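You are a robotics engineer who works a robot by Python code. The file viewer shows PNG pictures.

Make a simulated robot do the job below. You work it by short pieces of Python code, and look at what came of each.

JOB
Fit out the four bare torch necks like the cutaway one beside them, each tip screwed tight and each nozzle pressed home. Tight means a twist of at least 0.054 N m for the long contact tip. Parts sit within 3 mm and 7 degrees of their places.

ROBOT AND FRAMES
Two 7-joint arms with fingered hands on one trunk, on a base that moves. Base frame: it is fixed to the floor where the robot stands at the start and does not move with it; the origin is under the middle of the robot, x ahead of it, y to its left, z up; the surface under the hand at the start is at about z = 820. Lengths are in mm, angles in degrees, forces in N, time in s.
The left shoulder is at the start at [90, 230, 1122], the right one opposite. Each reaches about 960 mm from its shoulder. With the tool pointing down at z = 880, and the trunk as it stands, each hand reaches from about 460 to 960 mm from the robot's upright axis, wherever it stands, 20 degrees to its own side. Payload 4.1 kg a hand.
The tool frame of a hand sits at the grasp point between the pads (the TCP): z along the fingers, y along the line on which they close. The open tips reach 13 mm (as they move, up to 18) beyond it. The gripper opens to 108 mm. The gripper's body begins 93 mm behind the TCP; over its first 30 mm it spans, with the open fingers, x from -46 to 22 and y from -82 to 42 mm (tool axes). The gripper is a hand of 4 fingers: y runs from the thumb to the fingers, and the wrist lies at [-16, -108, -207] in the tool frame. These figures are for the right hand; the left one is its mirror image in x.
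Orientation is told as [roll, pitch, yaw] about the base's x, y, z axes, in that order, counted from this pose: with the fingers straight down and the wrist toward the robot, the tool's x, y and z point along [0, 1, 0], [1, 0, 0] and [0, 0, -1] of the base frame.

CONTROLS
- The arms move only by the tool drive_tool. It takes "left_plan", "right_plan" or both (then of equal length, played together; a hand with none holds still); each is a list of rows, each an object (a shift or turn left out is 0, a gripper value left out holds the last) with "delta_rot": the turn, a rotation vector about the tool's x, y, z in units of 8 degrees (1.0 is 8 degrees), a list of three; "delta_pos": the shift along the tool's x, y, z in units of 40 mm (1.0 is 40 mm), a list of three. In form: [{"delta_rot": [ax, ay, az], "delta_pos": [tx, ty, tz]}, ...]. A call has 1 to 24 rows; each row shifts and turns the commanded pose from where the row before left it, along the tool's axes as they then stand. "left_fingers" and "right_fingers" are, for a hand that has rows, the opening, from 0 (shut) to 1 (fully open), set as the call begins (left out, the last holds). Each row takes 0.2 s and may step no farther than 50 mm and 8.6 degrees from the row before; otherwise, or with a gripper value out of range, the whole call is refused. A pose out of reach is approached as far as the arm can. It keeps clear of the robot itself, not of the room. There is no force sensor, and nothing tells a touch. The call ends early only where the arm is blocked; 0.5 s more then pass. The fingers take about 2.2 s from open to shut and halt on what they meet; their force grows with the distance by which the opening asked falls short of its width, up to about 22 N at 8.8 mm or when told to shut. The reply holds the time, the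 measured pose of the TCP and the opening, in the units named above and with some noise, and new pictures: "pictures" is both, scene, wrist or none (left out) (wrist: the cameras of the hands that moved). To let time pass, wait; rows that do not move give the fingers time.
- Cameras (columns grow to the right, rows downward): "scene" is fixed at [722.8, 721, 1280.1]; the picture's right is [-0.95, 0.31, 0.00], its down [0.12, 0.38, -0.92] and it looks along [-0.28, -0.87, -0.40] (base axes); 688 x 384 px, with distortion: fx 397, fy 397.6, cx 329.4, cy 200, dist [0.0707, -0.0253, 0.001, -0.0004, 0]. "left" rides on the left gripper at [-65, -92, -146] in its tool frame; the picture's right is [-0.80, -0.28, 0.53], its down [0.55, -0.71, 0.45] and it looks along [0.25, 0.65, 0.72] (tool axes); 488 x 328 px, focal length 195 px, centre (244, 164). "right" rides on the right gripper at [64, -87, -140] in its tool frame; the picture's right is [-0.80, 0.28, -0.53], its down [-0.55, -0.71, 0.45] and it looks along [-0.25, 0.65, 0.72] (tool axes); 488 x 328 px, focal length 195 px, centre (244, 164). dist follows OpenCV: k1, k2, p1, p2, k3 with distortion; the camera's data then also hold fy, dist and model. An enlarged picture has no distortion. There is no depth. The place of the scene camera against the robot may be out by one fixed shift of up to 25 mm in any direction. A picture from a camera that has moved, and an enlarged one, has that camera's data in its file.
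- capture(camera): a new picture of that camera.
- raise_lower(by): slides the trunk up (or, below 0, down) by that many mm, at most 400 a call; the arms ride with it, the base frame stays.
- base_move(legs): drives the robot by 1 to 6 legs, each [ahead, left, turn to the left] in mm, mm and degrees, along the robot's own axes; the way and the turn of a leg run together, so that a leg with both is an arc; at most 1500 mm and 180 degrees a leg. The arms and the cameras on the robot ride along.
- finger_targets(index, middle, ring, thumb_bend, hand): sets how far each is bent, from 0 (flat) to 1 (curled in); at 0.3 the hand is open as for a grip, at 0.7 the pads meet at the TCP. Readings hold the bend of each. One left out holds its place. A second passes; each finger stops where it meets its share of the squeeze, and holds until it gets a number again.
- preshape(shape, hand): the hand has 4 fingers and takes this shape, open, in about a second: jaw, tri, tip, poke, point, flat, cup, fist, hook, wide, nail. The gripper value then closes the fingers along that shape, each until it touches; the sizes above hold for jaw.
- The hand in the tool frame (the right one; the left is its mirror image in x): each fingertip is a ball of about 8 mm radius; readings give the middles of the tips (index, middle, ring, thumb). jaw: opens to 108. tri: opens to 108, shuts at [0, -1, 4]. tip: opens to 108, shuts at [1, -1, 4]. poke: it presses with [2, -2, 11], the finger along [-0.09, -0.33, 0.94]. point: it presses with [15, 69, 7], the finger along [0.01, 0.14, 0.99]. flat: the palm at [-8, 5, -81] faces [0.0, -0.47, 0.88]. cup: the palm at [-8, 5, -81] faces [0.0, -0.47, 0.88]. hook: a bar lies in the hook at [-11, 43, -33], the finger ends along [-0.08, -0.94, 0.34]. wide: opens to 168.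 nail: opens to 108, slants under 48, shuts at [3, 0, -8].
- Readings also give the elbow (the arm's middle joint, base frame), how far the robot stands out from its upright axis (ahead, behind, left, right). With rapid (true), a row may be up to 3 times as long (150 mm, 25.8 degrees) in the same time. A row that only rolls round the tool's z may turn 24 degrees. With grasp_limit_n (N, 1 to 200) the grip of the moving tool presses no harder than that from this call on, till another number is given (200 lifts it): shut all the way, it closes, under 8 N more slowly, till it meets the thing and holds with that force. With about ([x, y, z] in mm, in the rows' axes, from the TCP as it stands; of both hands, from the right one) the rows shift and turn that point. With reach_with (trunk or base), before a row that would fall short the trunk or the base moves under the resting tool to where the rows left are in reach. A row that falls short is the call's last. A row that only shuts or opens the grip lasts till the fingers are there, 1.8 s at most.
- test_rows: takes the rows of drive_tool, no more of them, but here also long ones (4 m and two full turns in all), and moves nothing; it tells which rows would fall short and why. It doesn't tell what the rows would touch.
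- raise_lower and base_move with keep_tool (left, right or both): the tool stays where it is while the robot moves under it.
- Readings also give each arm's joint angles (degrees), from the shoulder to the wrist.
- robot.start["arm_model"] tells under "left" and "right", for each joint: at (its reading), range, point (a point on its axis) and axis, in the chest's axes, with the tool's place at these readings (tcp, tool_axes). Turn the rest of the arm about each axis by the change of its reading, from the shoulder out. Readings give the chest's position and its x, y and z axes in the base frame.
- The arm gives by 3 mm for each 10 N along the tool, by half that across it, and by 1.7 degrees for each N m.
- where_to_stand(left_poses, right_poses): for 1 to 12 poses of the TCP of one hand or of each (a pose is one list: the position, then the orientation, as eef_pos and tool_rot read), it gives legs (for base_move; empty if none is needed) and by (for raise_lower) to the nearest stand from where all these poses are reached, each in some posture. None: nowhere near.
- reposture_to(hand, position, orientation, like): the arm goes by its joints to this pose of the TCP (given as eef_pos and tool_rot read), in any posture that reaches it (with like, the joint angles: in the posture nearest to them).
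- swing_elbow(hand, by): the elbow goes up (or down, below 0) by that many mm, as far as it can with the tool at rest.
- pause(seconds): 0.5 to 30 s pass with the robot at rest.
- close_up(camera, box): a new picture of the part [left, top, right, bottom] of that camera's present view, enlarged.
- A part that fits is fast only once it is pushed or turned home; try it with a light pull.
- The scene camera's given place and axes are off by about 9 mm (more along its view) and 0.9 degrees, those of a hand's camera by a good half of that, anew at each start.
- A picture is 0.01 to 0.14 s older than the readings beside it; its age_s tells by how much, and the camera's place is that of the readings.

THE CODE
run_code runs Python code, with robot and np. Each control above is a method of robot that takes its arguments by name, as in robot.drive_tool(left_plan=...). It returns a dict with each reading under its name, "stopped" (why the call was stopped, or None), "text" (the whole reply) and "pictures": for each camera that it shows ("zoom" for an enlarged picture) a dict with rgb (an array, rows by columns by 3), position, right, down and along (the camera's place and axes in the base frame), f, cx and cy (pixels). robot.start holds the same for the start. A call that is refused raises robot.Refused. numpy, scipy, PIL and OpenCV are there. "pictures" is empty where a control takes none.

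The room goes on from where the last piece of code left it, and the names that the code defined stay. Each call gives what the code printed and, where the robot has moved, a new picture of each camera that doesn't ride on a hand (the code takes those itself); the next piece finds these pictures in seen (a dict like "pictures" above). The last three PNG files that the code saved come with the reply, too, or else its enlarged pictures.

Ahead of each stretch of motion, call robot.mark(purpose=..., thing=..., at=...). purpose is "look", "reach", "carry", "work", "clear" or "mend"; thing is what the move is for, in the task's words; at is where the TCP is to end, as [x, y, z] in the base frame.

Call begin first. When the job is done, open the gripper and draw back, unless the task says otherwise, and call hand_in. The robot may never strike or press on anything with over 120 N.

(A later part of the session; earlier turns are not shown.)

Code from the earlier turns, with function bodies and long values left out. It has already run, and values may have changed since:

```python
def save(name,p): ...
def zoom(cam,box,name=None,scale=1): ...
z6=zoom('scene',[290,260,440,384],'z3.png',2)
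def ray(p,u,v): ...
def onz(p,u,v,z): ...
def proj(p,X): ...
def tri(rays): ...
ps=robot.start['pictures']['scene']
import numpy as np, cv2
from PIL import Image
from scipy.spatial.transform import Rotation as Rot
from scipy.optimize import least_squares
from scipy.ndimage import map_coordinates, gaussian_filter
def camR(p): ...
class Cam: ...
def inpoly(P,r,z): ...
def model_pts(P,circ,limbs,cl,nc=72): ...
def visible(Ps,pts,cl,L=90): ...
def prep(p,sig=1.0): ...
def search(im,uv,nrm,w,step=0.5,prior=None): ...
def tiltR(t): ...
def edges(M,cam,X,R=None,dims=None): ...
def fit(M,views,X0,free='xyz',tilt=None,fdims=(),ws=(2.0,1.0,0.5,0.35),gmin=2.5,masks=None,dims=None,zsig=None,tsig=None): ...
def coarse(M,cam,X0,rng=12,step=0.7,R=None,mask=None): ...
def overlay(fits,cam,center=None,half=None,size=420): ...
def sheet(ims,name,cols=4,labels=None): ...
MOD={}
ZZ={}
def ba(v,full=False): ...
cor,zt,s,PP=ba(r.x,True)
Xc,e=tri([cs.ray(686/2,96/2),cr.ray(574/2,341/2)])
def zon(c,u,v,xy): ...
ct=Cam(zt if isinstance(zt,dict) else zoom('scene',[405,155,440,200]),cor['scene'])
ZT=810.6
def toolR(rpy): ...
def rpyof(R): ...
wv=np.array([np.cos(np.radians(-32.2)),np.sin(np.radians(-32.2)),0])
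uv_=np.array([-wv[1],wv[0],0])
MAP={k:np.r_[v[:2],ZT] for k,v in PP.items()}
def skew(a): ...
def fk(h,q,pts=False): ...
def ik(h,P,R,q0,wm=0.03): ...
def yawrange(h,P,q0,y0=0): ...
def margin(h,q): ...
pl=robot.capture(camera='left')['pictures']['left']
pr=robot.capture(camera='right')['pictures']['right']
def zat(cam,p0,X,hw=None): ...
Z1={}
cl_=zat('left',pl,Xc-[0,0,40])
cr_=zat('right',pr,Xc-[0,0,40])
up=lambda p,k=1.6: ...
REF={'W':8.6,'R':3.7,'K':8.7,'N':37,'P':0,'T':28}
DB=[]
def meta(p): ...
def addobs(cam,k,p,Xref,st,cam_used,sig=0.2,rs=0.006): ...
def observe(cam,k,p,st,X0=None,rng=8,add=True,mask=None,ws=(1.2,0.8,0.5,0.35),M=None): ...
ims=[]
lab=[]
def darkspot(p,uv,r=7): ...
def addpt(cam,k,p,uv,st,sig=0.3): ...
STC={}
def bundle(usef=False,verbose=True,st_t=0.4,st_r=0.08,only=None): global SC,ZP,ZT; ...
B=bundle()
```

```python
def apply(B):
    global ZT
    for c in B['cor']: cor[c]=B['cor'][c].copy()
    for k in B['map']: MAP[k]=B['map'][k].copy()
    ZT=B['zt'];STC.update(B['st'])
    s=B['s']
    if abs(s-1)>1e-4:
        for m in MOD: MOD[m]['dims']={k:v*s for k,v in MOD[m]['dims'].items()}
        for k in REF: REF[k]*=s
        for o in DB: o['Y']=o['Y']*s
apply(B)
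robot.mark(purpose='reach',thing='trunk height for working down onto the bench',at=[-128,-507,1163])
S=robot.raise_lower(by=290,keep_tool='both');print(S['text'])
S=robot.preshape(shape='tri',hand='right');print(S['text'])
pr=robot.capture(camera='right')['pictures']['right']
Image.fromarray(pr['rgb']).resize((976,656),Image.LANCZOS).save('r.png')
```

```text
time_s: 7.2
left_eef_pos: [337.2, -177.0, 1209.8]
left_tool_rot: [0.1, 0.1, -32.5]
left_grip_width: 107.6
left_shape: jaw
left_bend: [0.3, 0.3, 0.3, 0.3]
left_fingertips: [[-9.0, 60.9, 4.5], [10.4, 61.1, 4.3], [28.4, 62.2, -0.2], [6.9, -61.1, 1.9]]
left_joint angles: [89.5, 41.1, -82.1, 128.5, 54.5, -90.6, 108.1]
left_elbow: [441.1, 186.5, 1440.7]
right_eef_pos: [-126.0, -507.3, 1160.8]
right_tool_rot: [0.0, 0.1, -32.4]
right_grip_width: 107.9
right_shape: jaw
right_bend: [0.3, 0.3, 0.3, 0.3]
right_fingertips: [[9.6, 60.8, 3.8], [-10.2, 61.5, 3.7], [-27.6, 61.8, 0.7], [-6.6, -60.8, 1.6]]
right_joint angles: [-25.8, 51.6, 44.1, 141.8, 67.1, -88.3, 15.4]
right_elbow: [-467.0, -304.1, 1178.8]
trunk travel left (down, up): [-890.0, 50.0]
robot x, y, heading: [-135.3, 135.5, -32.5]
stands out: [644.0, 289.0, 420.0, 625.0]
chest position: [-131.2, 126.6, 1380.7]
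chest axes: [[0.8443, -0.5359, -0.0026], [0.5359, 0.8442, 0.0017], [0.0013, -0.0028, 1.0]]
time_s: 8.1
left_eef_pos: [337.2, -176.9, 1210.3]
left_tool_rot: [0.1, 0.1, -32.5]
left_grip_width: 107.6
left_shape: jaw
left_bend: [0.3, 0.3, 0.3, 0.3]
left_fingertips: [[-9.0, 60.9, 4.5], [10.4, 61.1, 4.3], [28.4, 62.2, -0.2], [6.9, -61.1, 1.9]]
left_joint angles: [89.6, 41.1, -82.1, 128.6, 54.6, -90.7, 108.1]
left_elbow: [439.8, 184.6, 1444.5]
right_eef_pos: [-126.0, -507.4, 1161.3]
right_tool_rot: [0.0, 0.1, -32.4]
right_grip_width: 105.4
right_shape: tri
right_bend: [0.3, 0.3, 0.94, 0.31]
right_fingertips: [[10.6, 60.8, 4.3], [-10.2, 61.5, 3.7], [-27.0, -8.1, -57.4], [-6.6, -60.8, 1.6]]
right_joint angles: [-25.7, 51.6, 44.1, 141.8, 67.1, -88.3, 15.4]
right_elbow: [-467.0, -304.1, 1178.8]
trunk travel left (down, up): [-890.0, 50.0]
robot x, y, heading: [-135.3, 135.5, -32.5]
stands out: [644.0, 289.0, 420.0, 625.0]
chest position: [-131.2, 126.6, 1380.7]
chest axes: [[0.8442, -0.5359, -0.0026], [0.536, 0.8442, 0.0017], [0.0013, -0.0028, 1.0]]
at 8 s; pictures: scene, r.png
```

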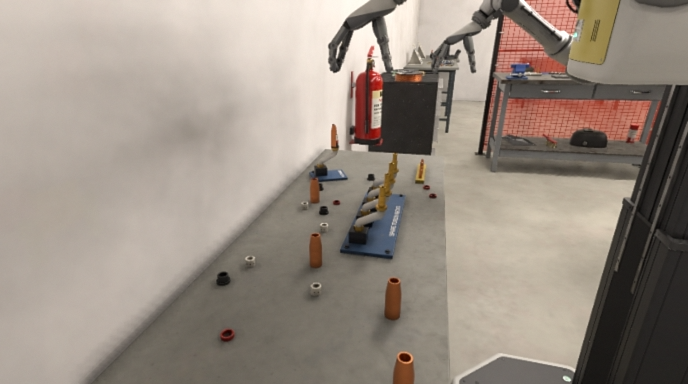

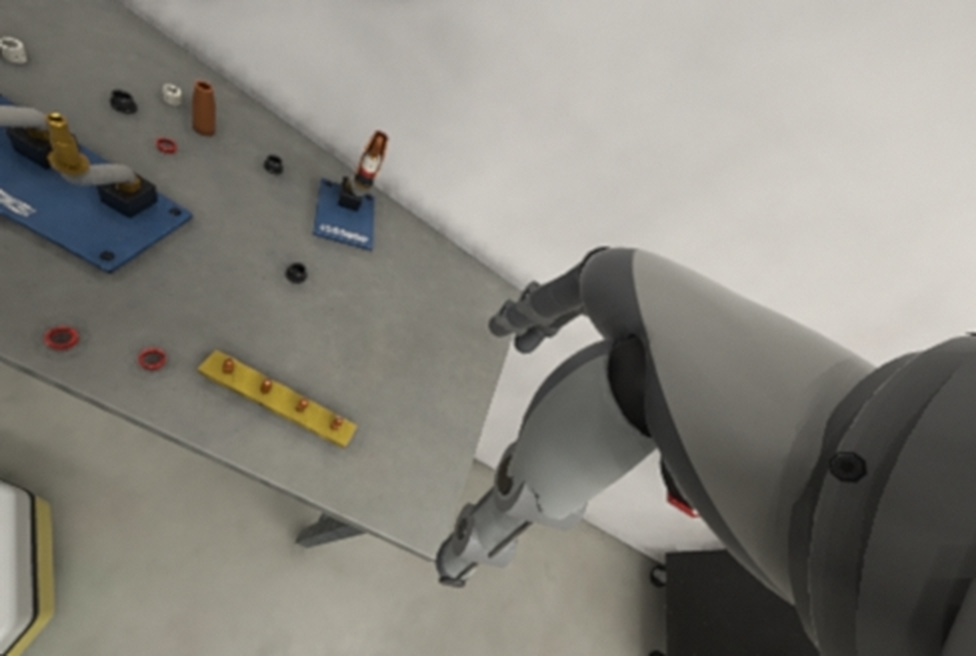

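```python
def wu(X): X=np.asarray(X);return np.array([X@wv,X@uv_,X[2]])
def B_(w,u,z): return w*wv+u*uv_+np.array([0,0,z])
c=Cam(pl,cor['left']);print('wall',[wu(c.onz(u/2,v/2,ZT)) for u,v in ((520,377),(760,220),(970,85))])
c=Cam(pr,cor['right']);print('wall',[wu(c.onz(u/2,v/2,ZT)) for u,v in ((200,65),(510,283))],'edge',[wu(c.onz(u/2,v/2,ZT)) for u,v in ((10,362),(430,557))])
MAP['N4']=Cam(z6,cor['scene']).onz(936/2,602/2,ZT+74)-[0,0,74]
for k in sorted(MAP): print(k,wu(MAP[k]),end='|')
print()
src2=r'''
from scipy.spatial.transform import Slerp
LOG=[]
def pose(h,S_=None):
    s=S_ or S
    return np.array(s[h+'_eef_pos'],float),toolR(s[h+'_tool_rot'])
def YR(yaw): return toolR([0,0,yaw-32.2])
def curve(pts,rad=60):
    pts=[np.array(p,float) for p in pts];out=[pts[0]]
    for i in range(1,len(pts)-1):
        a,b,c=pts[i-1],pts[i],pts[i+1];la,lc=np.linalg.norm(a-b),np.linalg.norm(c-b)
        if la<1e-6 or lc<1e-6: continue
        ra=min(rad,la*(0.5 if i>1 else 0.7));rc=min(rad,lc*(0.5 if i<len(pts)-2 else 0.7))
        p,q=b+(a-b)/la*ra,b+(c-b)/lc*rc
        for t in np.linspace(0,1,16): out.append((1-t)**2*p+2*t*(1-t)*b+t*t*q)
    out.append(pts[-1]);out=np.array(out)
    s=np.r_[0,np.cumsum(np.linalg.norm(np.diff(out,axis=0),axis=1))]
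    return out,s
def prof(n,a=2.5,b=3.5):
    i=np.arange(n)+0.5
    v=np.minimum(1,np.minimum((i+0.3)/a,(n-i+0.1)/b));return np.cumsum(v)/v.sum()
def path(h,pts,R1=None,vmax=46,n=None,rad=60,rwin=(0,1),start=None,nmin=1):
    P,R=start or pose(h);R1=R if R1 is None else R1
    C,s=curve([P]+list(pts),rad);rv=Rot.from_matrix(R.T@R1).as_rotvec();ang=np.degrees(np.linalg.norm(rv))
    def gen(n):
        f=prof(n);fr=np.clip((f-rwin[0])/(rwin[1]-rwin[0]),0,1);return f,fr
    if n is None:
        n=nmin
        while True:
            f,fr=gen(n)
            if np.diff(np.r_[0,f]).max()*s[-1]<=vmax and np.diff(np.r_[0,fr]).max()*ang<=8.3: break
            n+=1
    f,fr=gen(n)
    return [(np.array([np.interp(t*s[-1],s,C[:,j]) for j in range(3)]),R@Rot.from_rotvec(rv*u).as_matrix()) for t,u in zip(f,fr)]
def rows(h,poses,start=None):
    P,R=start or pose(h);out=[]
    for p,r in poses:
        out.append({'delta_pos':[float(x) for x in R.T@(p-P)/40],'delta_rot':[float(x) for x in np.degrees(Rot.from_matrix(R.T@r).as_rotvec())/8]});P,R=p,r
    return out
def brief(h):
    P,R=pose(h);r=S[h+'_tool_rot']
    return '%s t=%.1f wu=%s rot=%s width=%s tips=%s q=%s %s'%(h,S['time_s'],wu(P),[r[0],r[1],round((r[2]+32.2+180)%360-180,1)],S[h+'_grip_width'],S[h+'_fingertips'],[round(x) for x in S[h+'_joint angles']],('STOPPED '+str(S['stopped'])) if S['stopped'] else '')
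def drive(left=None,right=None,lf=None,rf=None,quiet=False,**kw):
    global S
    a={}
    if left is not None: a['left_plan']=rows('left',left)
    if right is not None: a['right_plan']=rows('right',right)
    if lf is not None: a['left_fingers']=float(lf)
    if rf is not None: a['right_fingers']=float(rf)
    S=robot.drive_tool(**a,**kw);LOG.append((a,kw,{k:v for k,v in S.items() if k!='pictures'}))
    for h,pp in (('left',left),('right',right)):
        if pp is not None and not quiet: print(brief(h),'err',wu(pose(h)[0]-pp[-1][0]))
    extra=[l for l in S['text'].split('\n') if l.split(':')[0] not in KNOWN]
    if extra: print('NOTE',extra)
    return S
def go(h,poses,f=None,**kw):
    return drive(**{h:poses,h[0]+'f':f},**kw)
def test(h,poses):
    return robot.test_rows(**{h+'_plan':rows(h,poses)})['text']
def cap(cam): return robot.capture(camera=cam)['pictures'][cam]
'''
KNOWN={l.split(':')[0] for l in robot.start['text'].split('\n')}
open('mot.py','w').write(src2);exec(src2)
pr_=path('right',[MAP['K4']+[0,0,130],MAP['K4']+[0,0,75]],YR(15))
print(len(pr_),test('right',pr_))
pl_=path('left',[B_(520,380,1040)],YR(-35),n=len(pr_))
print(test('left',pl_))
print(test('right',[pose('right')]),pose('right')[0]+np.array(S['right_fingertips'])@pose('right')[1].T)
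```

```text
wall [array([652.45, 125.99, 814.8 ]), array([ 659.17, -299.02,  814.8 ]), array([ 660.51, -574.64,  814.8 ])]
wall [array([648.13,  23.28, 814.8 ]), array([ 657.99, -608.73,  814.8 ])] edge [array([ 154.94, -177.21,  814.8 ]), array([ 156.57, -637.26,  814.8 ])]
K1 [ 549.56 -170.5   814.83]|K2 [487.22   3.41 814.8 ]|K3 [598.63 374.89 814.78]|K4 [ 400.83 -304.74  814.8 ]|N1 [534.91 -70.88 814.61]|N2 [433.43 267.86 814.72]|N3 [253.82 398.26 814.8 ]|N4 [222.58 571.44 814.8 ]|P1 [ 307.44 -114.61  966.28]|P2 [307.6  -24.   966.28]|P3 [307.78  66.6  966.28]|P4 [307.97 157.28 966.28]|R1 [467.47 -70.13 814.82]|R2 [514.27 517.89 814.79]|R3 [ 212.66 -260.4   814.81]|R4 [ 191.89 -189.71  814.81]|T1 [ 236.64 -325.35  854.9 ]|T2 [ 236.58 -369.71  855.04]|T3 [ 236.54 -414.07  854.99]|T4 [ 236.48 -458.52  854.81]|W1 [548.26 -13.44 814.88]|W2 [457.49 109.06 814.84]|W3 [571.61 304.52 814.84]|W4 [404.28 368.43 814.84]|
12 every row is in reach
right fingertips at the last pose, as now bent (base frame): [[236.0, -480.0, 889.0], [232.0, -499.0, 889.0], [160.0, -495.0, 950.0], [115.0, -460.0, 891.0]]
every row is in reach
left fingertips at the last pose, as now bent (base frame): [[657.0, -14.0, 1037.0], [675.0, -7.0, 1037.0], [692.0, 0.0, 1041.0], [624.0, 105.0, 1039.0]]
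every row is in reach
right fingertips at the last pose, as now bent (base frame): [[-71.0, -531.0, 1160.0], [-81.0, -549.0, 1160.0], [-148.0, -526.0, 1221.0], [-183.0, -480.0, 1162.0]] [[ -68.99 -531.02 1156.89]
 [ -79.54 -548.96 1157.49]
 [-147.22 -525.91 1218.71]
 [-180.87 -480.39 1159.81]]
at 8 s; pictures: scene
```

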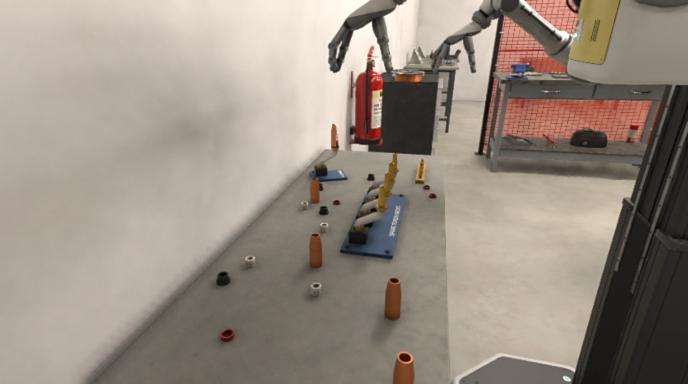

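```python
robot.mark(purpose='reach',thing='black insulator',at=[float(x) for x in MAP['K4']+[0,0,75]])
S=robot.preshape(shape='tri',hand='left')
pr_=path('right',[MAP['K4']+[0,0,150],MAP['K4']+[0,0,75]],YR(15))
pl_=path('left',[B_(540,376,1000)],YR(0),n=len(pr_))
drive(left=pl_,right=pr_,lf=0.36,rf=0.36)
pl=cap('left');pr=cap('right')
Image.fromarray(pl['rgb']).resize((976,656),Image.LANCZOS).save('l.png')
Image.fromarray(pr['rgb']).resize((976,656),Image.LANCZOS).save('r.png')
print(S['chest position'])
```

```text
left t=12.6 wu=[ 539.95  376.07 1004.  ] rot=[0.1, 0.0, 0.2] width=39.2 tips=[[-9.0, 26.5, 3.4], [10.6, 27.1, 3.3], [27.1, -7.3, -61.0], [2.4, -28.0, 3.0]] q=[63, 64, -91, 95, 38, -40, 76]  err [-0.05  0.07  4.  ]
right t=12.6 wu=[ 402.36 -301.34  892.5 ] rot=[0.0, 0.0, 14.8] width=38.8 tips=[[9.3, 26.5, 4.2], [-10.3, 26.9, 4.8], [-27.4, -8.3, -59.8], [-1.3, -27.8, 2.8]] q=[7, 34, -17, 105, 29, -62, 11]  err [1.53 3.4  2.7 ]
NOTE ["left joints allow a turn about the tool's z of: [30.0, -140.0]", "right joints allow a turn about the tool's z of: [210.0, -200.0]"]
[-129.5, 127.6, 1381.6]
at 13 s; pictures: scene, l.png, r.png
```

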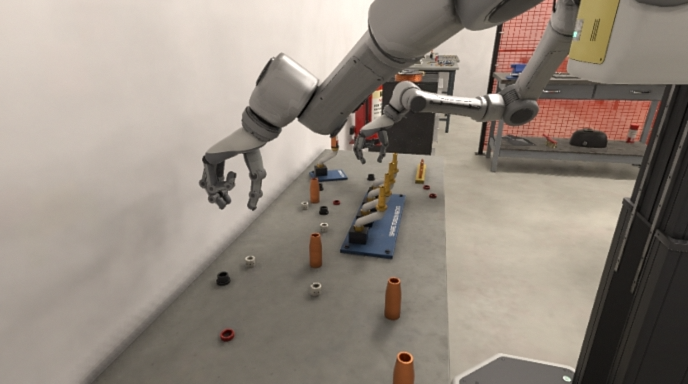

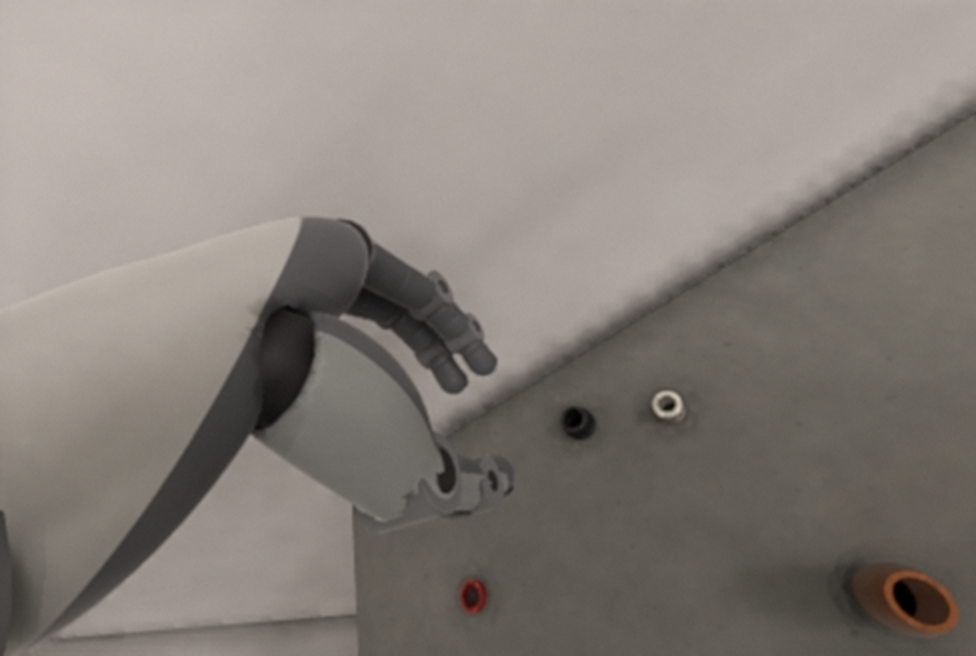

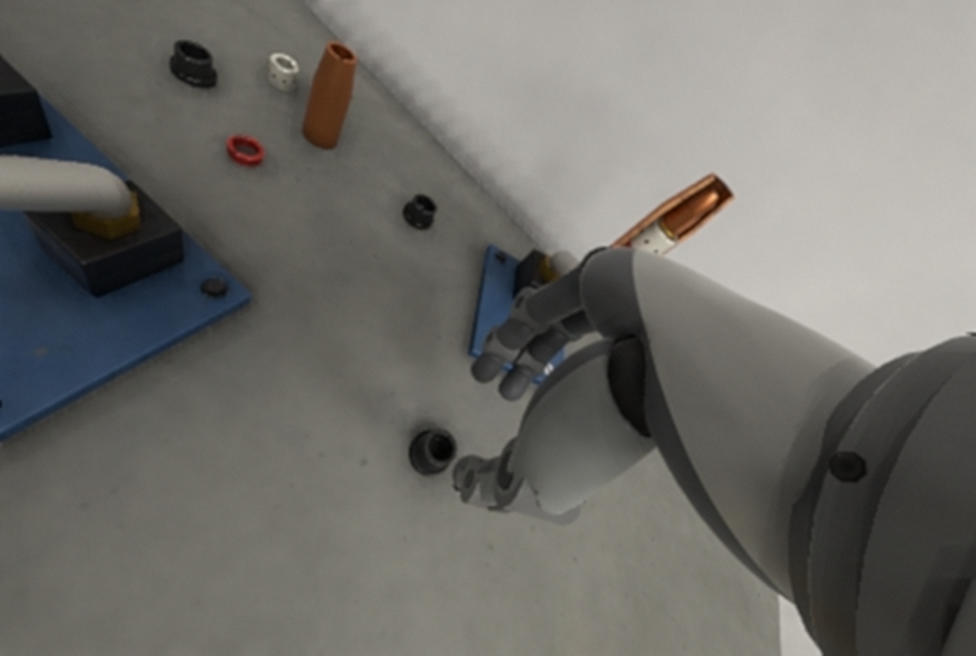

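```python
def tipsW(h): 
    P,R=pose(h);return P+np.array(S[h+'_fingertips'])@R.T
ims=[];lab=[]
for cam,p,ks in (('left',pl,'K3 W3 R2 N2'),('right',pr,'K4 K1 K2 W1 R1 N1')):
    for k in ks.split():
        z=zat(cam,p,MAP[k]+[0,0,{'N':36}.get(k[0],8)],hw=(60,40) if k[0]=='N' else None)
        f=observe(cam,k,z,cam+'2',rng=8)
        print(cam,k,f['X']-MAP[k],round(f['rms'],2),f['n'],f['nvis'])
        ims.append(overlay([f],f['cam'],size=280));lab.append(cam+k)
sheet(ims,'a.png',5,lab)
FZ={}
out=[]
for h,p in (('left',pl),('right',pr)):
    T=tipsW(h)
    for cam,p0,hw in ((h,p,(60,40)),('scene',ps,(57,32) if h=='left' else (36,20))):
        z=zat(cam,p0,pose(h)[0]+[0,0,15],hw=hw);FZ[h,cam]=z;c=Cam(z,cor[cam]);k=520/z['rgb'].shape[0]
        im=cv2.resize(z['rgb'],None,fx=k,fy=k,interpolation=cv2.INTER_CUBIC)
        for i in (0,1,3):
            q=c.proj(T[i])*k;cv2.circle(im,(int(q[0]),int(q[1])),int(8*c.scale(T[i])*k),(0,255,0),1,cv2.LINE_AA)
        out.append(im)
Image.fromarray(np.vstack([np.hstack(out[:2]),np.hstack(out[2:])])).save('b.png')
S2=dict(S)
```

```text
left K3 [-5.38  2.32  2.38] 0.13 [238] [256]
left W3 [-4.56  2.54  1.7 ] 0.11 [193] [203]
left R2 [-5.41  0.6   2.07] 0.13 [210] [222]
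left N2 [-3.94  2.33 -1.11] 0.14 [144] [249]
right K4 [-3.06  2.15  4.47] 0.09 [208] [254]
right K1 [-3.44  1.73  3.54] 0.11 [244] [256]
right K2 [-3.92  1.35  3.6 ] 0.09 [249] [256]
right W1 [-3.68  1.58  3.43] 0.11 [205] [205]
right R1 [-4.19  1.27  3.97] 0.1 [193] [218]
right N1 [ 1.66  2.03 -0.58] 0.15 [241] [255]
at 13 s; pictures: a.png, b.png
```

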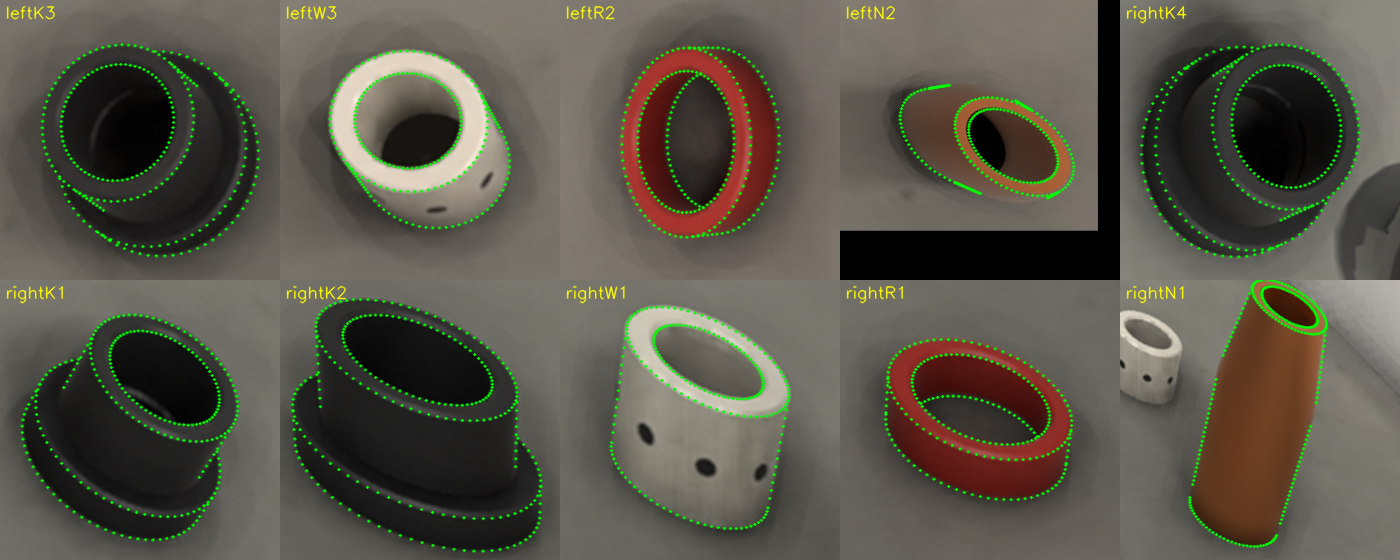

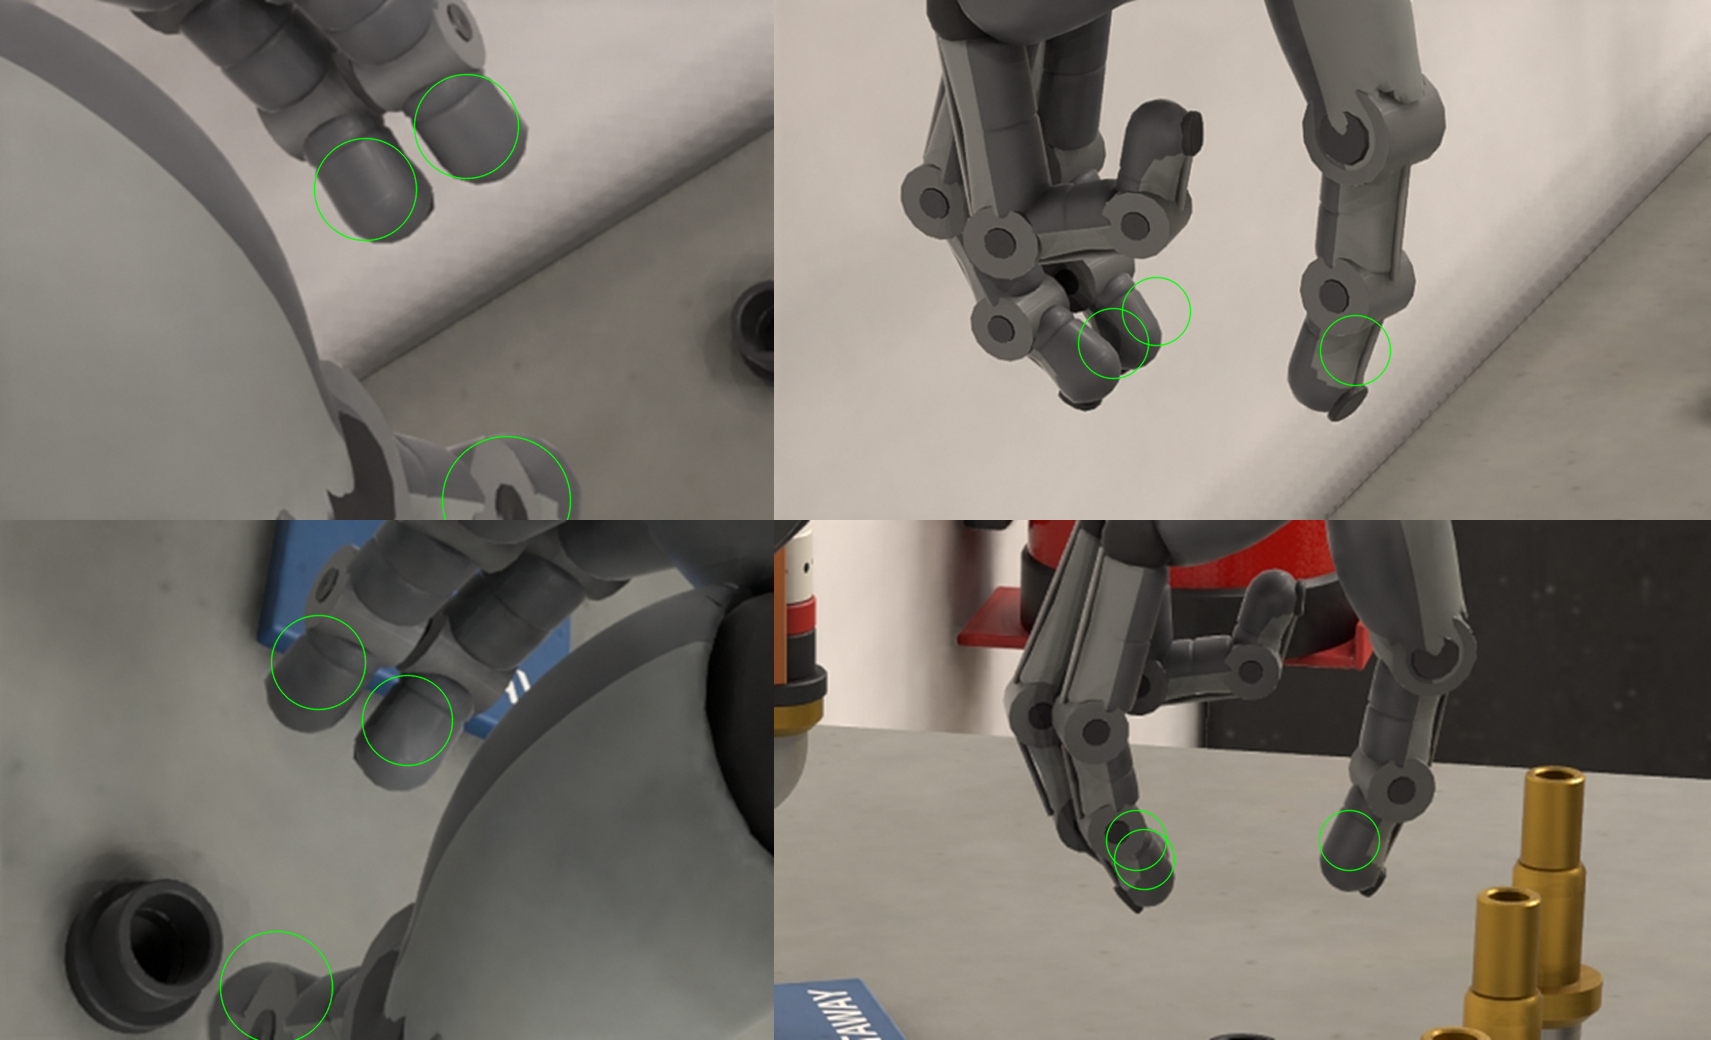

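```python
import inspect
FPRI={};REF['F']=0
def addfinger(h,i,tag,views,S_):
    P,R=pose(h,S_);k='F%s%d%s'%(h[0],i,tag);MAP[k]=P+R@np.array(S_[h+'_fingertips'][i]);FPRI[k]=MAP[k].copy()
    for cam,p,uv,st in views: addpt(cam,k,p,uv,st,0.35)
kh=520/328;ks=520/382
addfinger('left',0,'a',[('left',FZ['left','left'],(477/kh,136/kh),'left2'),('scene',FZ['left','scene'],((1131-774)/ks,338/ks),'scene')],S2)
addfinger('left',1,'a',[('left',FZ['left','left'],(384/kh,194/kh),'left2'),('scene',FZ['left','scene'],((1089-774)/ks,372/ks),'scene')],S2)
addfinger('left',3,'a',[('scene',FZ['left','scene'],((1322-774)/ks,379/ks),'scene')],S2)
addfinger('right',0,'a',[('right',FZ['right','right'],(309/kh,168/kh),'right2'),('scene',FZ['right','scene'],((1147-774)/ks,359/ks),'scene')],S2)
addfinger('right',1,'a',[('right',FZ['right','right'],(398/kh,225/kh),'right2')],S2)
addfinger('right',3,'a',[('scene',FZ['right','scene'],((1349-774)/ks,342/ks),'scene')],S2)
bsrc=r'''
def bundle(usef=False,verbose=True,st_t=0.4,st_r=0.08,only=None,armb=1.0):
    db=[o for o in DB if only is None or only(o)]
    keys=sorted({o['key'] for o in db});sts=sorted({o['st'] for o in db if o['st']!='scene'})
    ci={'scene':0,'left':7,'right':14};n0=21+6+3;ki={k:n0+3*i for i,k in enumerate(keys)};n1=n0+3*len(keys);si={s:n1+6*i for i,s in enumerate(sts)};N=n1+6*len(sts)
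    Rg=np.array([camR(o['p']) for o in db]);Og=np.array([o['p']['position'] for o in db],float);Y=np.array([o['Y'] for o in db]);d=np.linalg.norm(Y,axis=1)
    I_c=np.array([ci[o['cam']] for o in db]);I_k=np.array([ki[o['key']] for o in db]);I_s=np.array([si.get(o['st'],-1) for o in db]);has=I_s>=0
    old=np.array([o['st'] in('left0','right0') for o in db]);sig=np.array([o['sig'] for o in db]);rs=np.array([o['rs'] if o['key'][0]!='N' else 0.03 for o in db]);ref=np.array([REF[o['key'][0]] for o in db])
    isl=np.array([o['cam']=='left' for o in db]);isF=np.array([o['key'][0]=='F' and o['cam']!='scene' for o in db])
    ar=np.arange(3);sts_sig=np.array([np.r_[[st_t]*3,[st_r]*3]*(3 if s[-1] in '01' and len(s)<=6 else 1) for s in sts])
    def f(v,full=False):
        zt_,zp_,s=v[21:24]
        P=v[I_k[:,None]+ar].copy();P[:,2]+=ref*s
        Ro=Rot.from_euler('z',v[26],degrees=True).as_matrix();P[old]=P[old]@Ro.T+[v[24],v[25],0]
        P[isl]+=v[27:30]
        hs=(has&~isF)[:,None]
        dt=v[I_c[:,None]+ar]+hs*v[I_s[:,None]*has[:,None]+ar];dr=v[I_c[:,None]+3+ar]+hs*v[I_s[:,None]*has[:,None]+3+ar]
        Q=np.einsum('nij,ni->nj',Rg,P-Og)-dt;Q=Rot.from_rotvec(np.radians(dr)).inv().apply(Q)
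        Q[:,2]/=(1+v[I_c+6]/100)
        qn=np.linalg.norm(Q,axis=1);e=(Q/qn[:,None]-Y/d[:,None])*d[:,None];er=qn-s*d
        if full: return e,er
        r=[(e/sig[:,None]).ravel(),er/(rs*d),v[0:3]/[14,14,20],v[3:6]/0.7,v[27:30]/armb]
        for o in (7,14): r+=[v[o:o+3]/[3,3,12],v[o+3:o+6]/0.4]
        r.append(v[[6,13,20]]/(2 if usef else 1e-3));r.append([(zt_-819)/10,v[24]/3,v[25]/3,v[26]/0.3])
        for k in keys:
            if k[0] in 'WRKN': r.append([(v[ki[k]+2]-zt_)/0.1])
            if k[0]=='P': r.append([(v[ki[k]+2]-zp_)/0.05])
            if k[0]=='F': r.append((v[ki[k]:ki[k]+3]+(v[27:30] if k[1]=='l' else 0)-FPRI[k])/0.7)
        r.append((v[n1:].reshape(-1,6)/sts_sig).ravel())
        return np.concatenate(r)
    v=np.zeros(N)
    for c in ci: v[ci[c]:ci[c]+6]=cor[c][:6]
    v[21:24]=ZT,MAP['P1'][2],1
    for k in keys: v[ki[k]:ki[k]+3]=MAP[k]
    r=least_squares(f,v,loss='soft_l1',f_scale=1.5,x_scale='jac',max_nfev=40);v=r.x
    sd=np.sqrt(np.diag(np.linalg.pinv(r.jac.T@r.jac)));e,er=f(v,True)
    out=dict(cor={c:v[ci[c]:ci[c]+7] for c in ci},map={k:v[ki[k]:ki[k]+3] for k in keys},zt=v[21],zp=v[22],s=v[23],st={s:v[si[s]:si[s]+6] for s in sts},lb=v[27:30])
    if verbose:
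        for c in ci: print(c,out['cor'][c],'sd',sd[ci[c]:ci[c]+7])
        print('zt zp s',v[21:23],round(v[23],4),sd[21:24],'old',v[24:27],'leftbias',v[27:30],'cost',round(r.cost,1),'n',len(db))
        print('worst',[(db[i]['st'],db[i]['key'],round(float(np.linalg.norm(e[i])),2)) for i in np.argsort(-np.linalg.norm(e,axis=1)/sig)[:6]])
    return out
'''
exec(bsrc)
for o in DB:
    if o['key'][0]=='N': o['sig']=0.6
B=bundle();B2=bundle(usef=True)
for s in B['st']: print(s,B['st'][s])
for k in FPRI: print(k,wu(B['map'][k]-FPRI[k]))
```

```text
scene [24.56 -8.62  5.37  1.02 -0.57  0.2  -0.  ] sd [2.25 1.   2.17 0.04 0.1  0.05 0.  ]
left [ 4.22 -1.58 -0.05  0.42 -0.42 -0.69  0.  ] sd [0.82 0.75 0.97 0.17 0.17 0.13 0.  ]
right [  3.51  -6.18 -21.36   0.41  -0.26   0.21   0.  ] sd [0.73 0.73 0.93 0.13 0.14 0.11 0.  ]
zt zp s [821.33 971.82] 0.9962 [0.6 0.6 0. ] old [ 0.07  0.09 -0.02] leftbias [-0.32 -0.25  1.19] cost 41.8 n 82
worst [('scene', 'N1', 1.13), ('scene', 'N2', 0.91), ('right2', 'N1', 0.61), ('left0', 'N2', 0.56), ('right1', 'N1', 0.53), ('scene', 'Fl1a', 0.29)]
scene [24.36 -8.82  7.46  1.01 -0.56  0.21 -0.22] sd [2.24 1.   4.1  0.04 0.1  0.05 0.35]
left [ 4.14 -1.89 -0.86  0.33 -0.38 -0.68  0.51] sd [0.84 0.78 1.08 0.18 0.18 0.14 0.2 ]
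right [  3.36  -6.2  -20.73   0.41  -0.24   0.22  -0.21] sd [0.74 0.75 1.18 0.14 0.14 0.11 0.31]
zt zp s [821.3  971.78] 0.9958 [0.61 0.6  0.  ] old [ 0.07 -0.05 -0.02] leftbias [-0.31 -0.01  1.23] cost 38.7 n 82
worst [('scene', 'N1', 1.07), ('scene', 'N2', 0.93), ('scene', 'W3', 0.23), ('right2', 'N1', 0.61), ('right1', 'N1', 0.54), ('left0', 'N2', 0.53)]
left0 [-0.51  0.09  1.16  0.04 -0.09 -0.03]
left1 [ 0.69  0.91  0.36  0.01  0.14 -0.04]
left2 [-0.14 -0.38 -0.13  0.04 -0.05 -0.  ]
right0 [ 0.8   0.61 -0.89  0.08 -0.09  0.03]
right1 [ 0.3  -0.57 -0.29  0.03  0.01 -0.03]
right2 [-0.05 -0.08  0.11  0.    0.    0.01]
Fl0a [-0.12  0.68 -1.06]
Fl1a [-0.08 -0.05 -1.64]
Fl3a [ 1.06  0.94 -1.3 ]
Fr0a [-0.53 -0.21  0.33]
Fr1a [-0.06 -0.01 -0.05]
Fr3a [ 0.25  0.05 -0.04]
at 13 s; pictures: none, as the robot has not moved
```

```python
apply(B)
def grasp_pose(X,R,off,zc):
    # part axis at tool (off), ball centres zc above the bench
    p=np.array(X,float)-R@np.array([off[0],off[1],0]);p[2]=zc+4.0;return p
Rg=YR(15);g=grasp_pose(MAP['K4'],Rg,(-0.5,0.8),ZT+12.5);print(wu(g),wu(MAP['K4']))
robot.mark(purpose='reach',thing='black insulator',at=[float(x) for x in g])
go('right',path('right',[g+[0,0,30],g],Rg,vmax=20,rad=20))
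def look(h,X,hs=(36,20),hh=(46,31),sc=True):
    p=cap(h);zh=zat(h,p,X,hw=hh);zs=zat('scene',ps,X,hw=hs) if sc else None
    return zh,zs
def show(zs,name='a.png',H=520):
    Image.fromarray(np.hstack([cv2.resize(z['rgb'],None,fx=H/z['rgb'].shape[0],fy=H/z['rgb'].shape[0],interpolation=cv2.INTER_CUBIC)[:H] for z in zs])).save(name)
zh,zs=look('right',MAP['K4']+[0,0,10]);show([zh,zs])
f1=observe('right','K4',zh,'right3',rng=3,add=False);f2=observe('scene','K4',zs,'scene',rng=3,add=False)
P,R=pose('right');print(R.T@(f1['X']-P),f1['rms'],R.T@(f2['X']-P))
sheet([overlay([f1],f1['cam']),overlay([f2],f2['cam'])],'b.png')
```

```text
[ 399.8  -302.81  837.83] [ 400.7  -303.08  821.33]
right t=13.9 wu=[ 398.89 -303.52  837.1 ] rot=[0.2, 0.2, 15.4] width=38.8 tips=[[9.3, 26.5, 4.2], [-10.3, 26.9, 4.8], [-27.4, -8.3, -59.8], [-1.3, -27.8, 2.8]] q=[6, 32, -19, 97, 28, -55, 8]  err [-0.9  -0.72 -0.73]
NOTE ["right joints allow a turn about the tool's z of: [200.0, -200.0]"]
[-0.08  0.8  16.52] 0.08167502121531502 [-3.99  1.54 16.78]
at 14 s; pictures: scene, a.png, b.png
```

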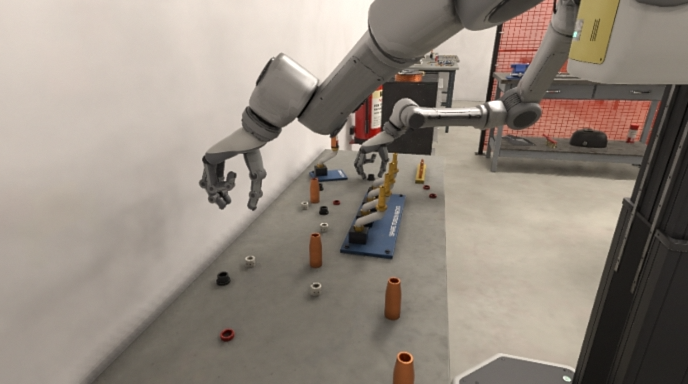

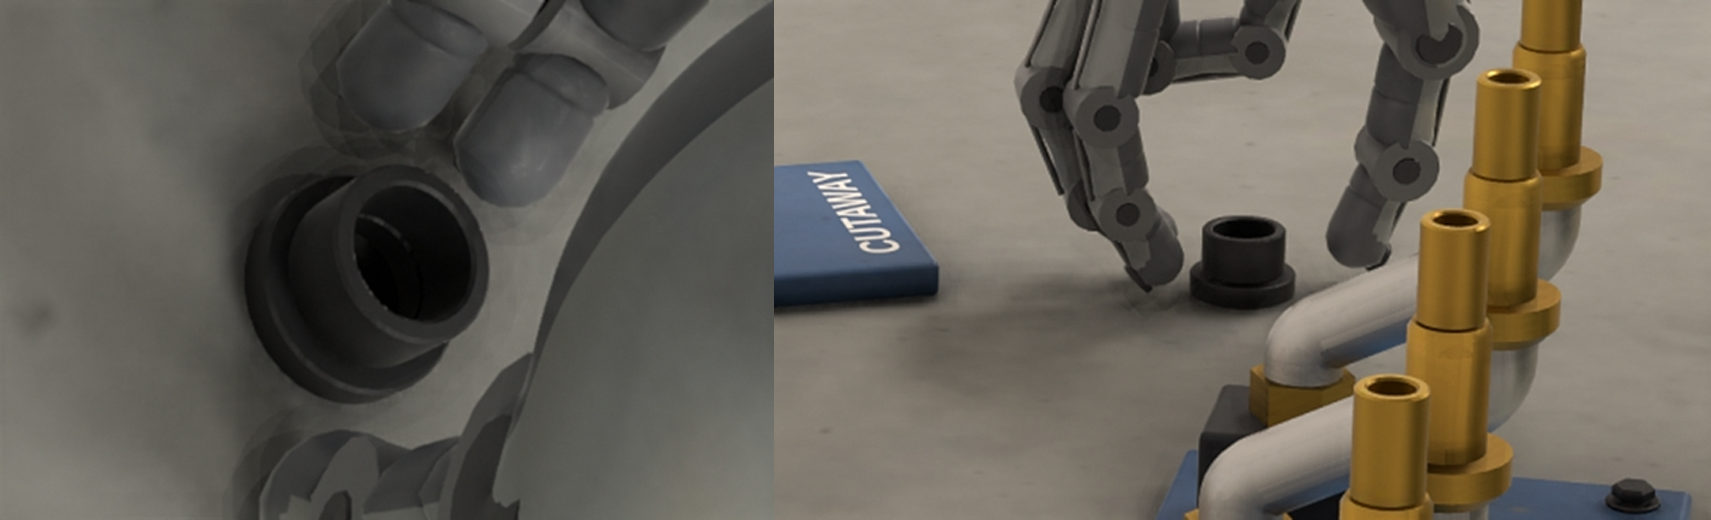

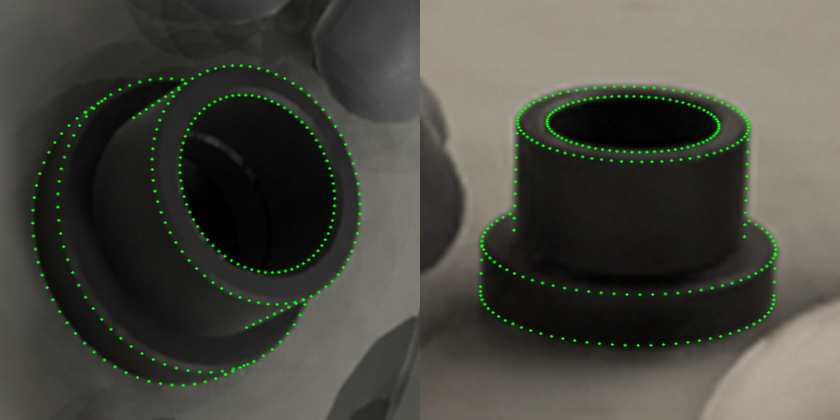

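```python
addobs('right','K4',zh,f1['X']+[0,0,REF['K']],'right3',f1['cam'],sig=0.15)
go('right',[pose('right')],f=0,grasp_limit_n=10)
zh,zs=look('right',MAP['K4']+[0,0,10]);show([zh,zs])
print(S['text'])
```

```text
right t=15.4 wu=[ 399.06 -303.42  837.5 ] rot=[0.2, 0.2, 15.4] width=17.1 tips=[[10.8, 12.6, 3.8], [-8.9, 15.6, 4.2], [-27.2, -7.8, -63.0], [-0.1, -17.7, 3.4]] q=[6, 32, -19, 97, 28, -55, 8]  err [0.17 0.11 0.4 ]
NOTE ["right joints allow a turn about the tool's z of: [200.0, -200.0]"]
time_s: 15.4
left_eef_pos: [657.4, 30.5, 1003.8]
left_tool_rot: [0.0, 0.1, -32.0]
left_grip_width: 39.2
left_shape: tri
left_bend: [0.56, 0.55, 0.95, 0.56]
left_fingertips: [[-9.0, 26.5, 3.4], [10.6, 27.1, 3.3], [27.1, -7.3, -61.0], [2.4, -28.0, 3.0]]
left_joint angles: [63.3, 64.3, -90.7, 95.4, 38.4, -40.2, 76.1]
left_elbow: [434.8, 387.4, 1350.6]
right_eef_pos: [176.0, -469.4, 837.5]
right_tool_rot: [0.2, 0.2, -16.8]
right_grip_width: 17.1
right_shape: tri
right_bend: [0.66, 0.65, 0.96, 0.63]
right_fingertips: [[10.8, 12.6, 3.8], [-8.9, 15.6, 4.2], [-27.2, -7.8, -63.0], [-0.1, -17.7, 3.4]]
right_joint angles: [6.1, 32.3, -19.2, 97.4, 27.9, -54.9, 7.9]
right_elbow: [-247.1, -314.0, 1059.7]
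right joints allow a turn about the tool's z of: [200.0, -200.0]
trunk travel left (down, up): [-890.0, 50.0]
robot x, y, heading: [-135.3, 135.5, -32.5]
stands out: [788.0, 289.0, 603.0, 514.0]
chest position: [-129.4, 127.6, 1381.6]
chest axes: [[0.8442, -0.536, -0.0037], [0.536, 0.8442, -0.0002], [0.0032, -0.0018, 1.0]]
at 15 s; pictures: scene, a.png
```

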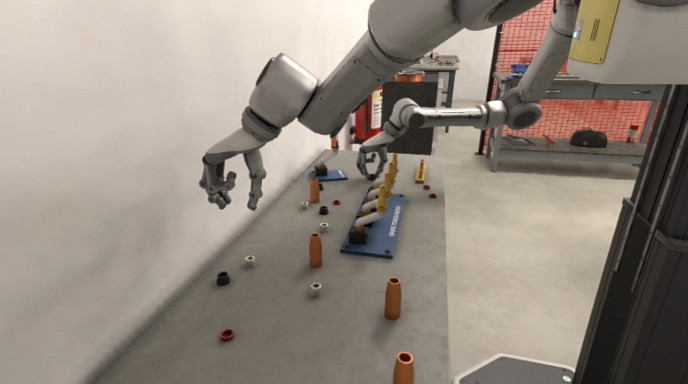

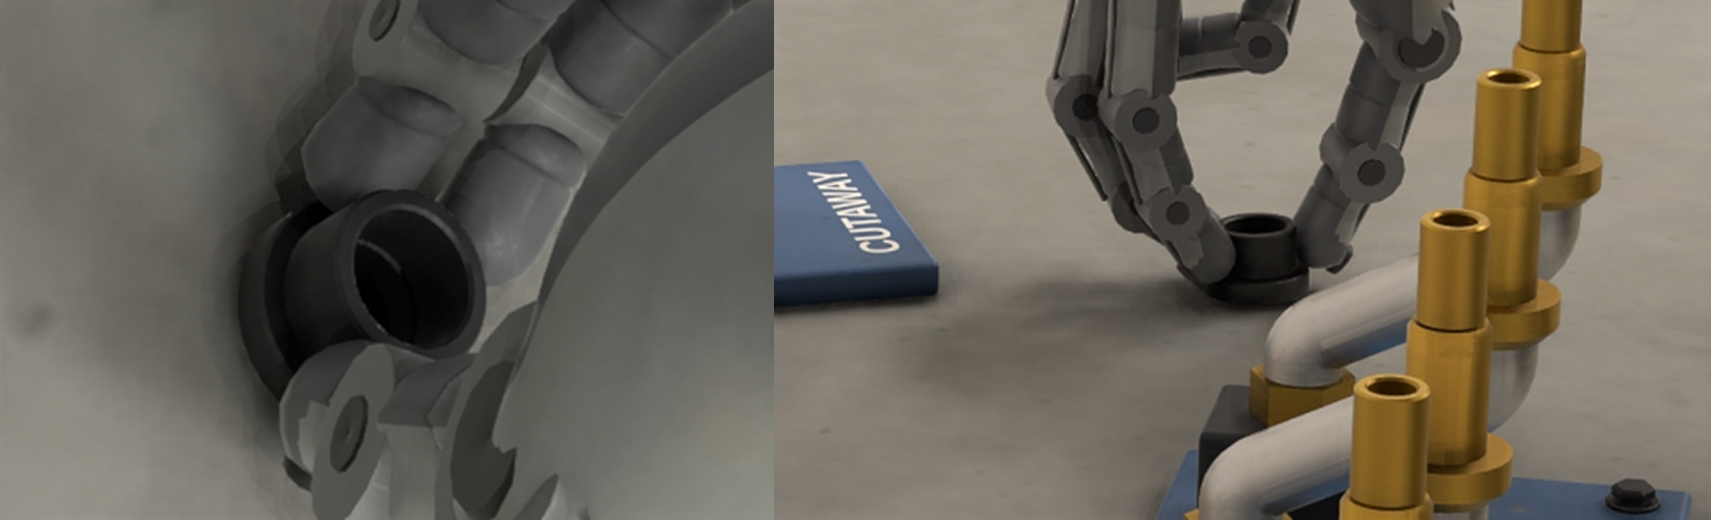

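```python
ZP=MAP['P1'][2]
P,R=pose('right');inh=np.array([0,-1.5,16.5])
t=MAP['P1']+[0,0,8]-Rg@inh
robot.mark(purpose='carry',thing='black insulator onto the first torch neck',at=[float(x) for x in t-[0,0,53]])
go('right',path('right',[np.r_[P[:2],1015],t+[0,0,22],t],Rg,rad=70))
zh,zs=look('right',MAP['P1']+[0,0,5]);show([zh,zs])
```

```text
right t=18.1 wu=[ 304.9  -114.66  995.2 ] rot=[-0.2, -0.2, 15.1] width=14.5 tips=[[8.9, 12.8, 3.7], [-10.6, 12.7, 4.3], [-27.0, -4.2, -70.7], [-0.1, -17.7, 3.4]] q=[8, 25, -35, 133, 7, -90, 32]  err [-2.98  0.04 -1.11]
NOTE ["right joints allow a turn about the tool's z of: [70.0, -300.0]"]
at 18 s; pictures: scene, a.png
```

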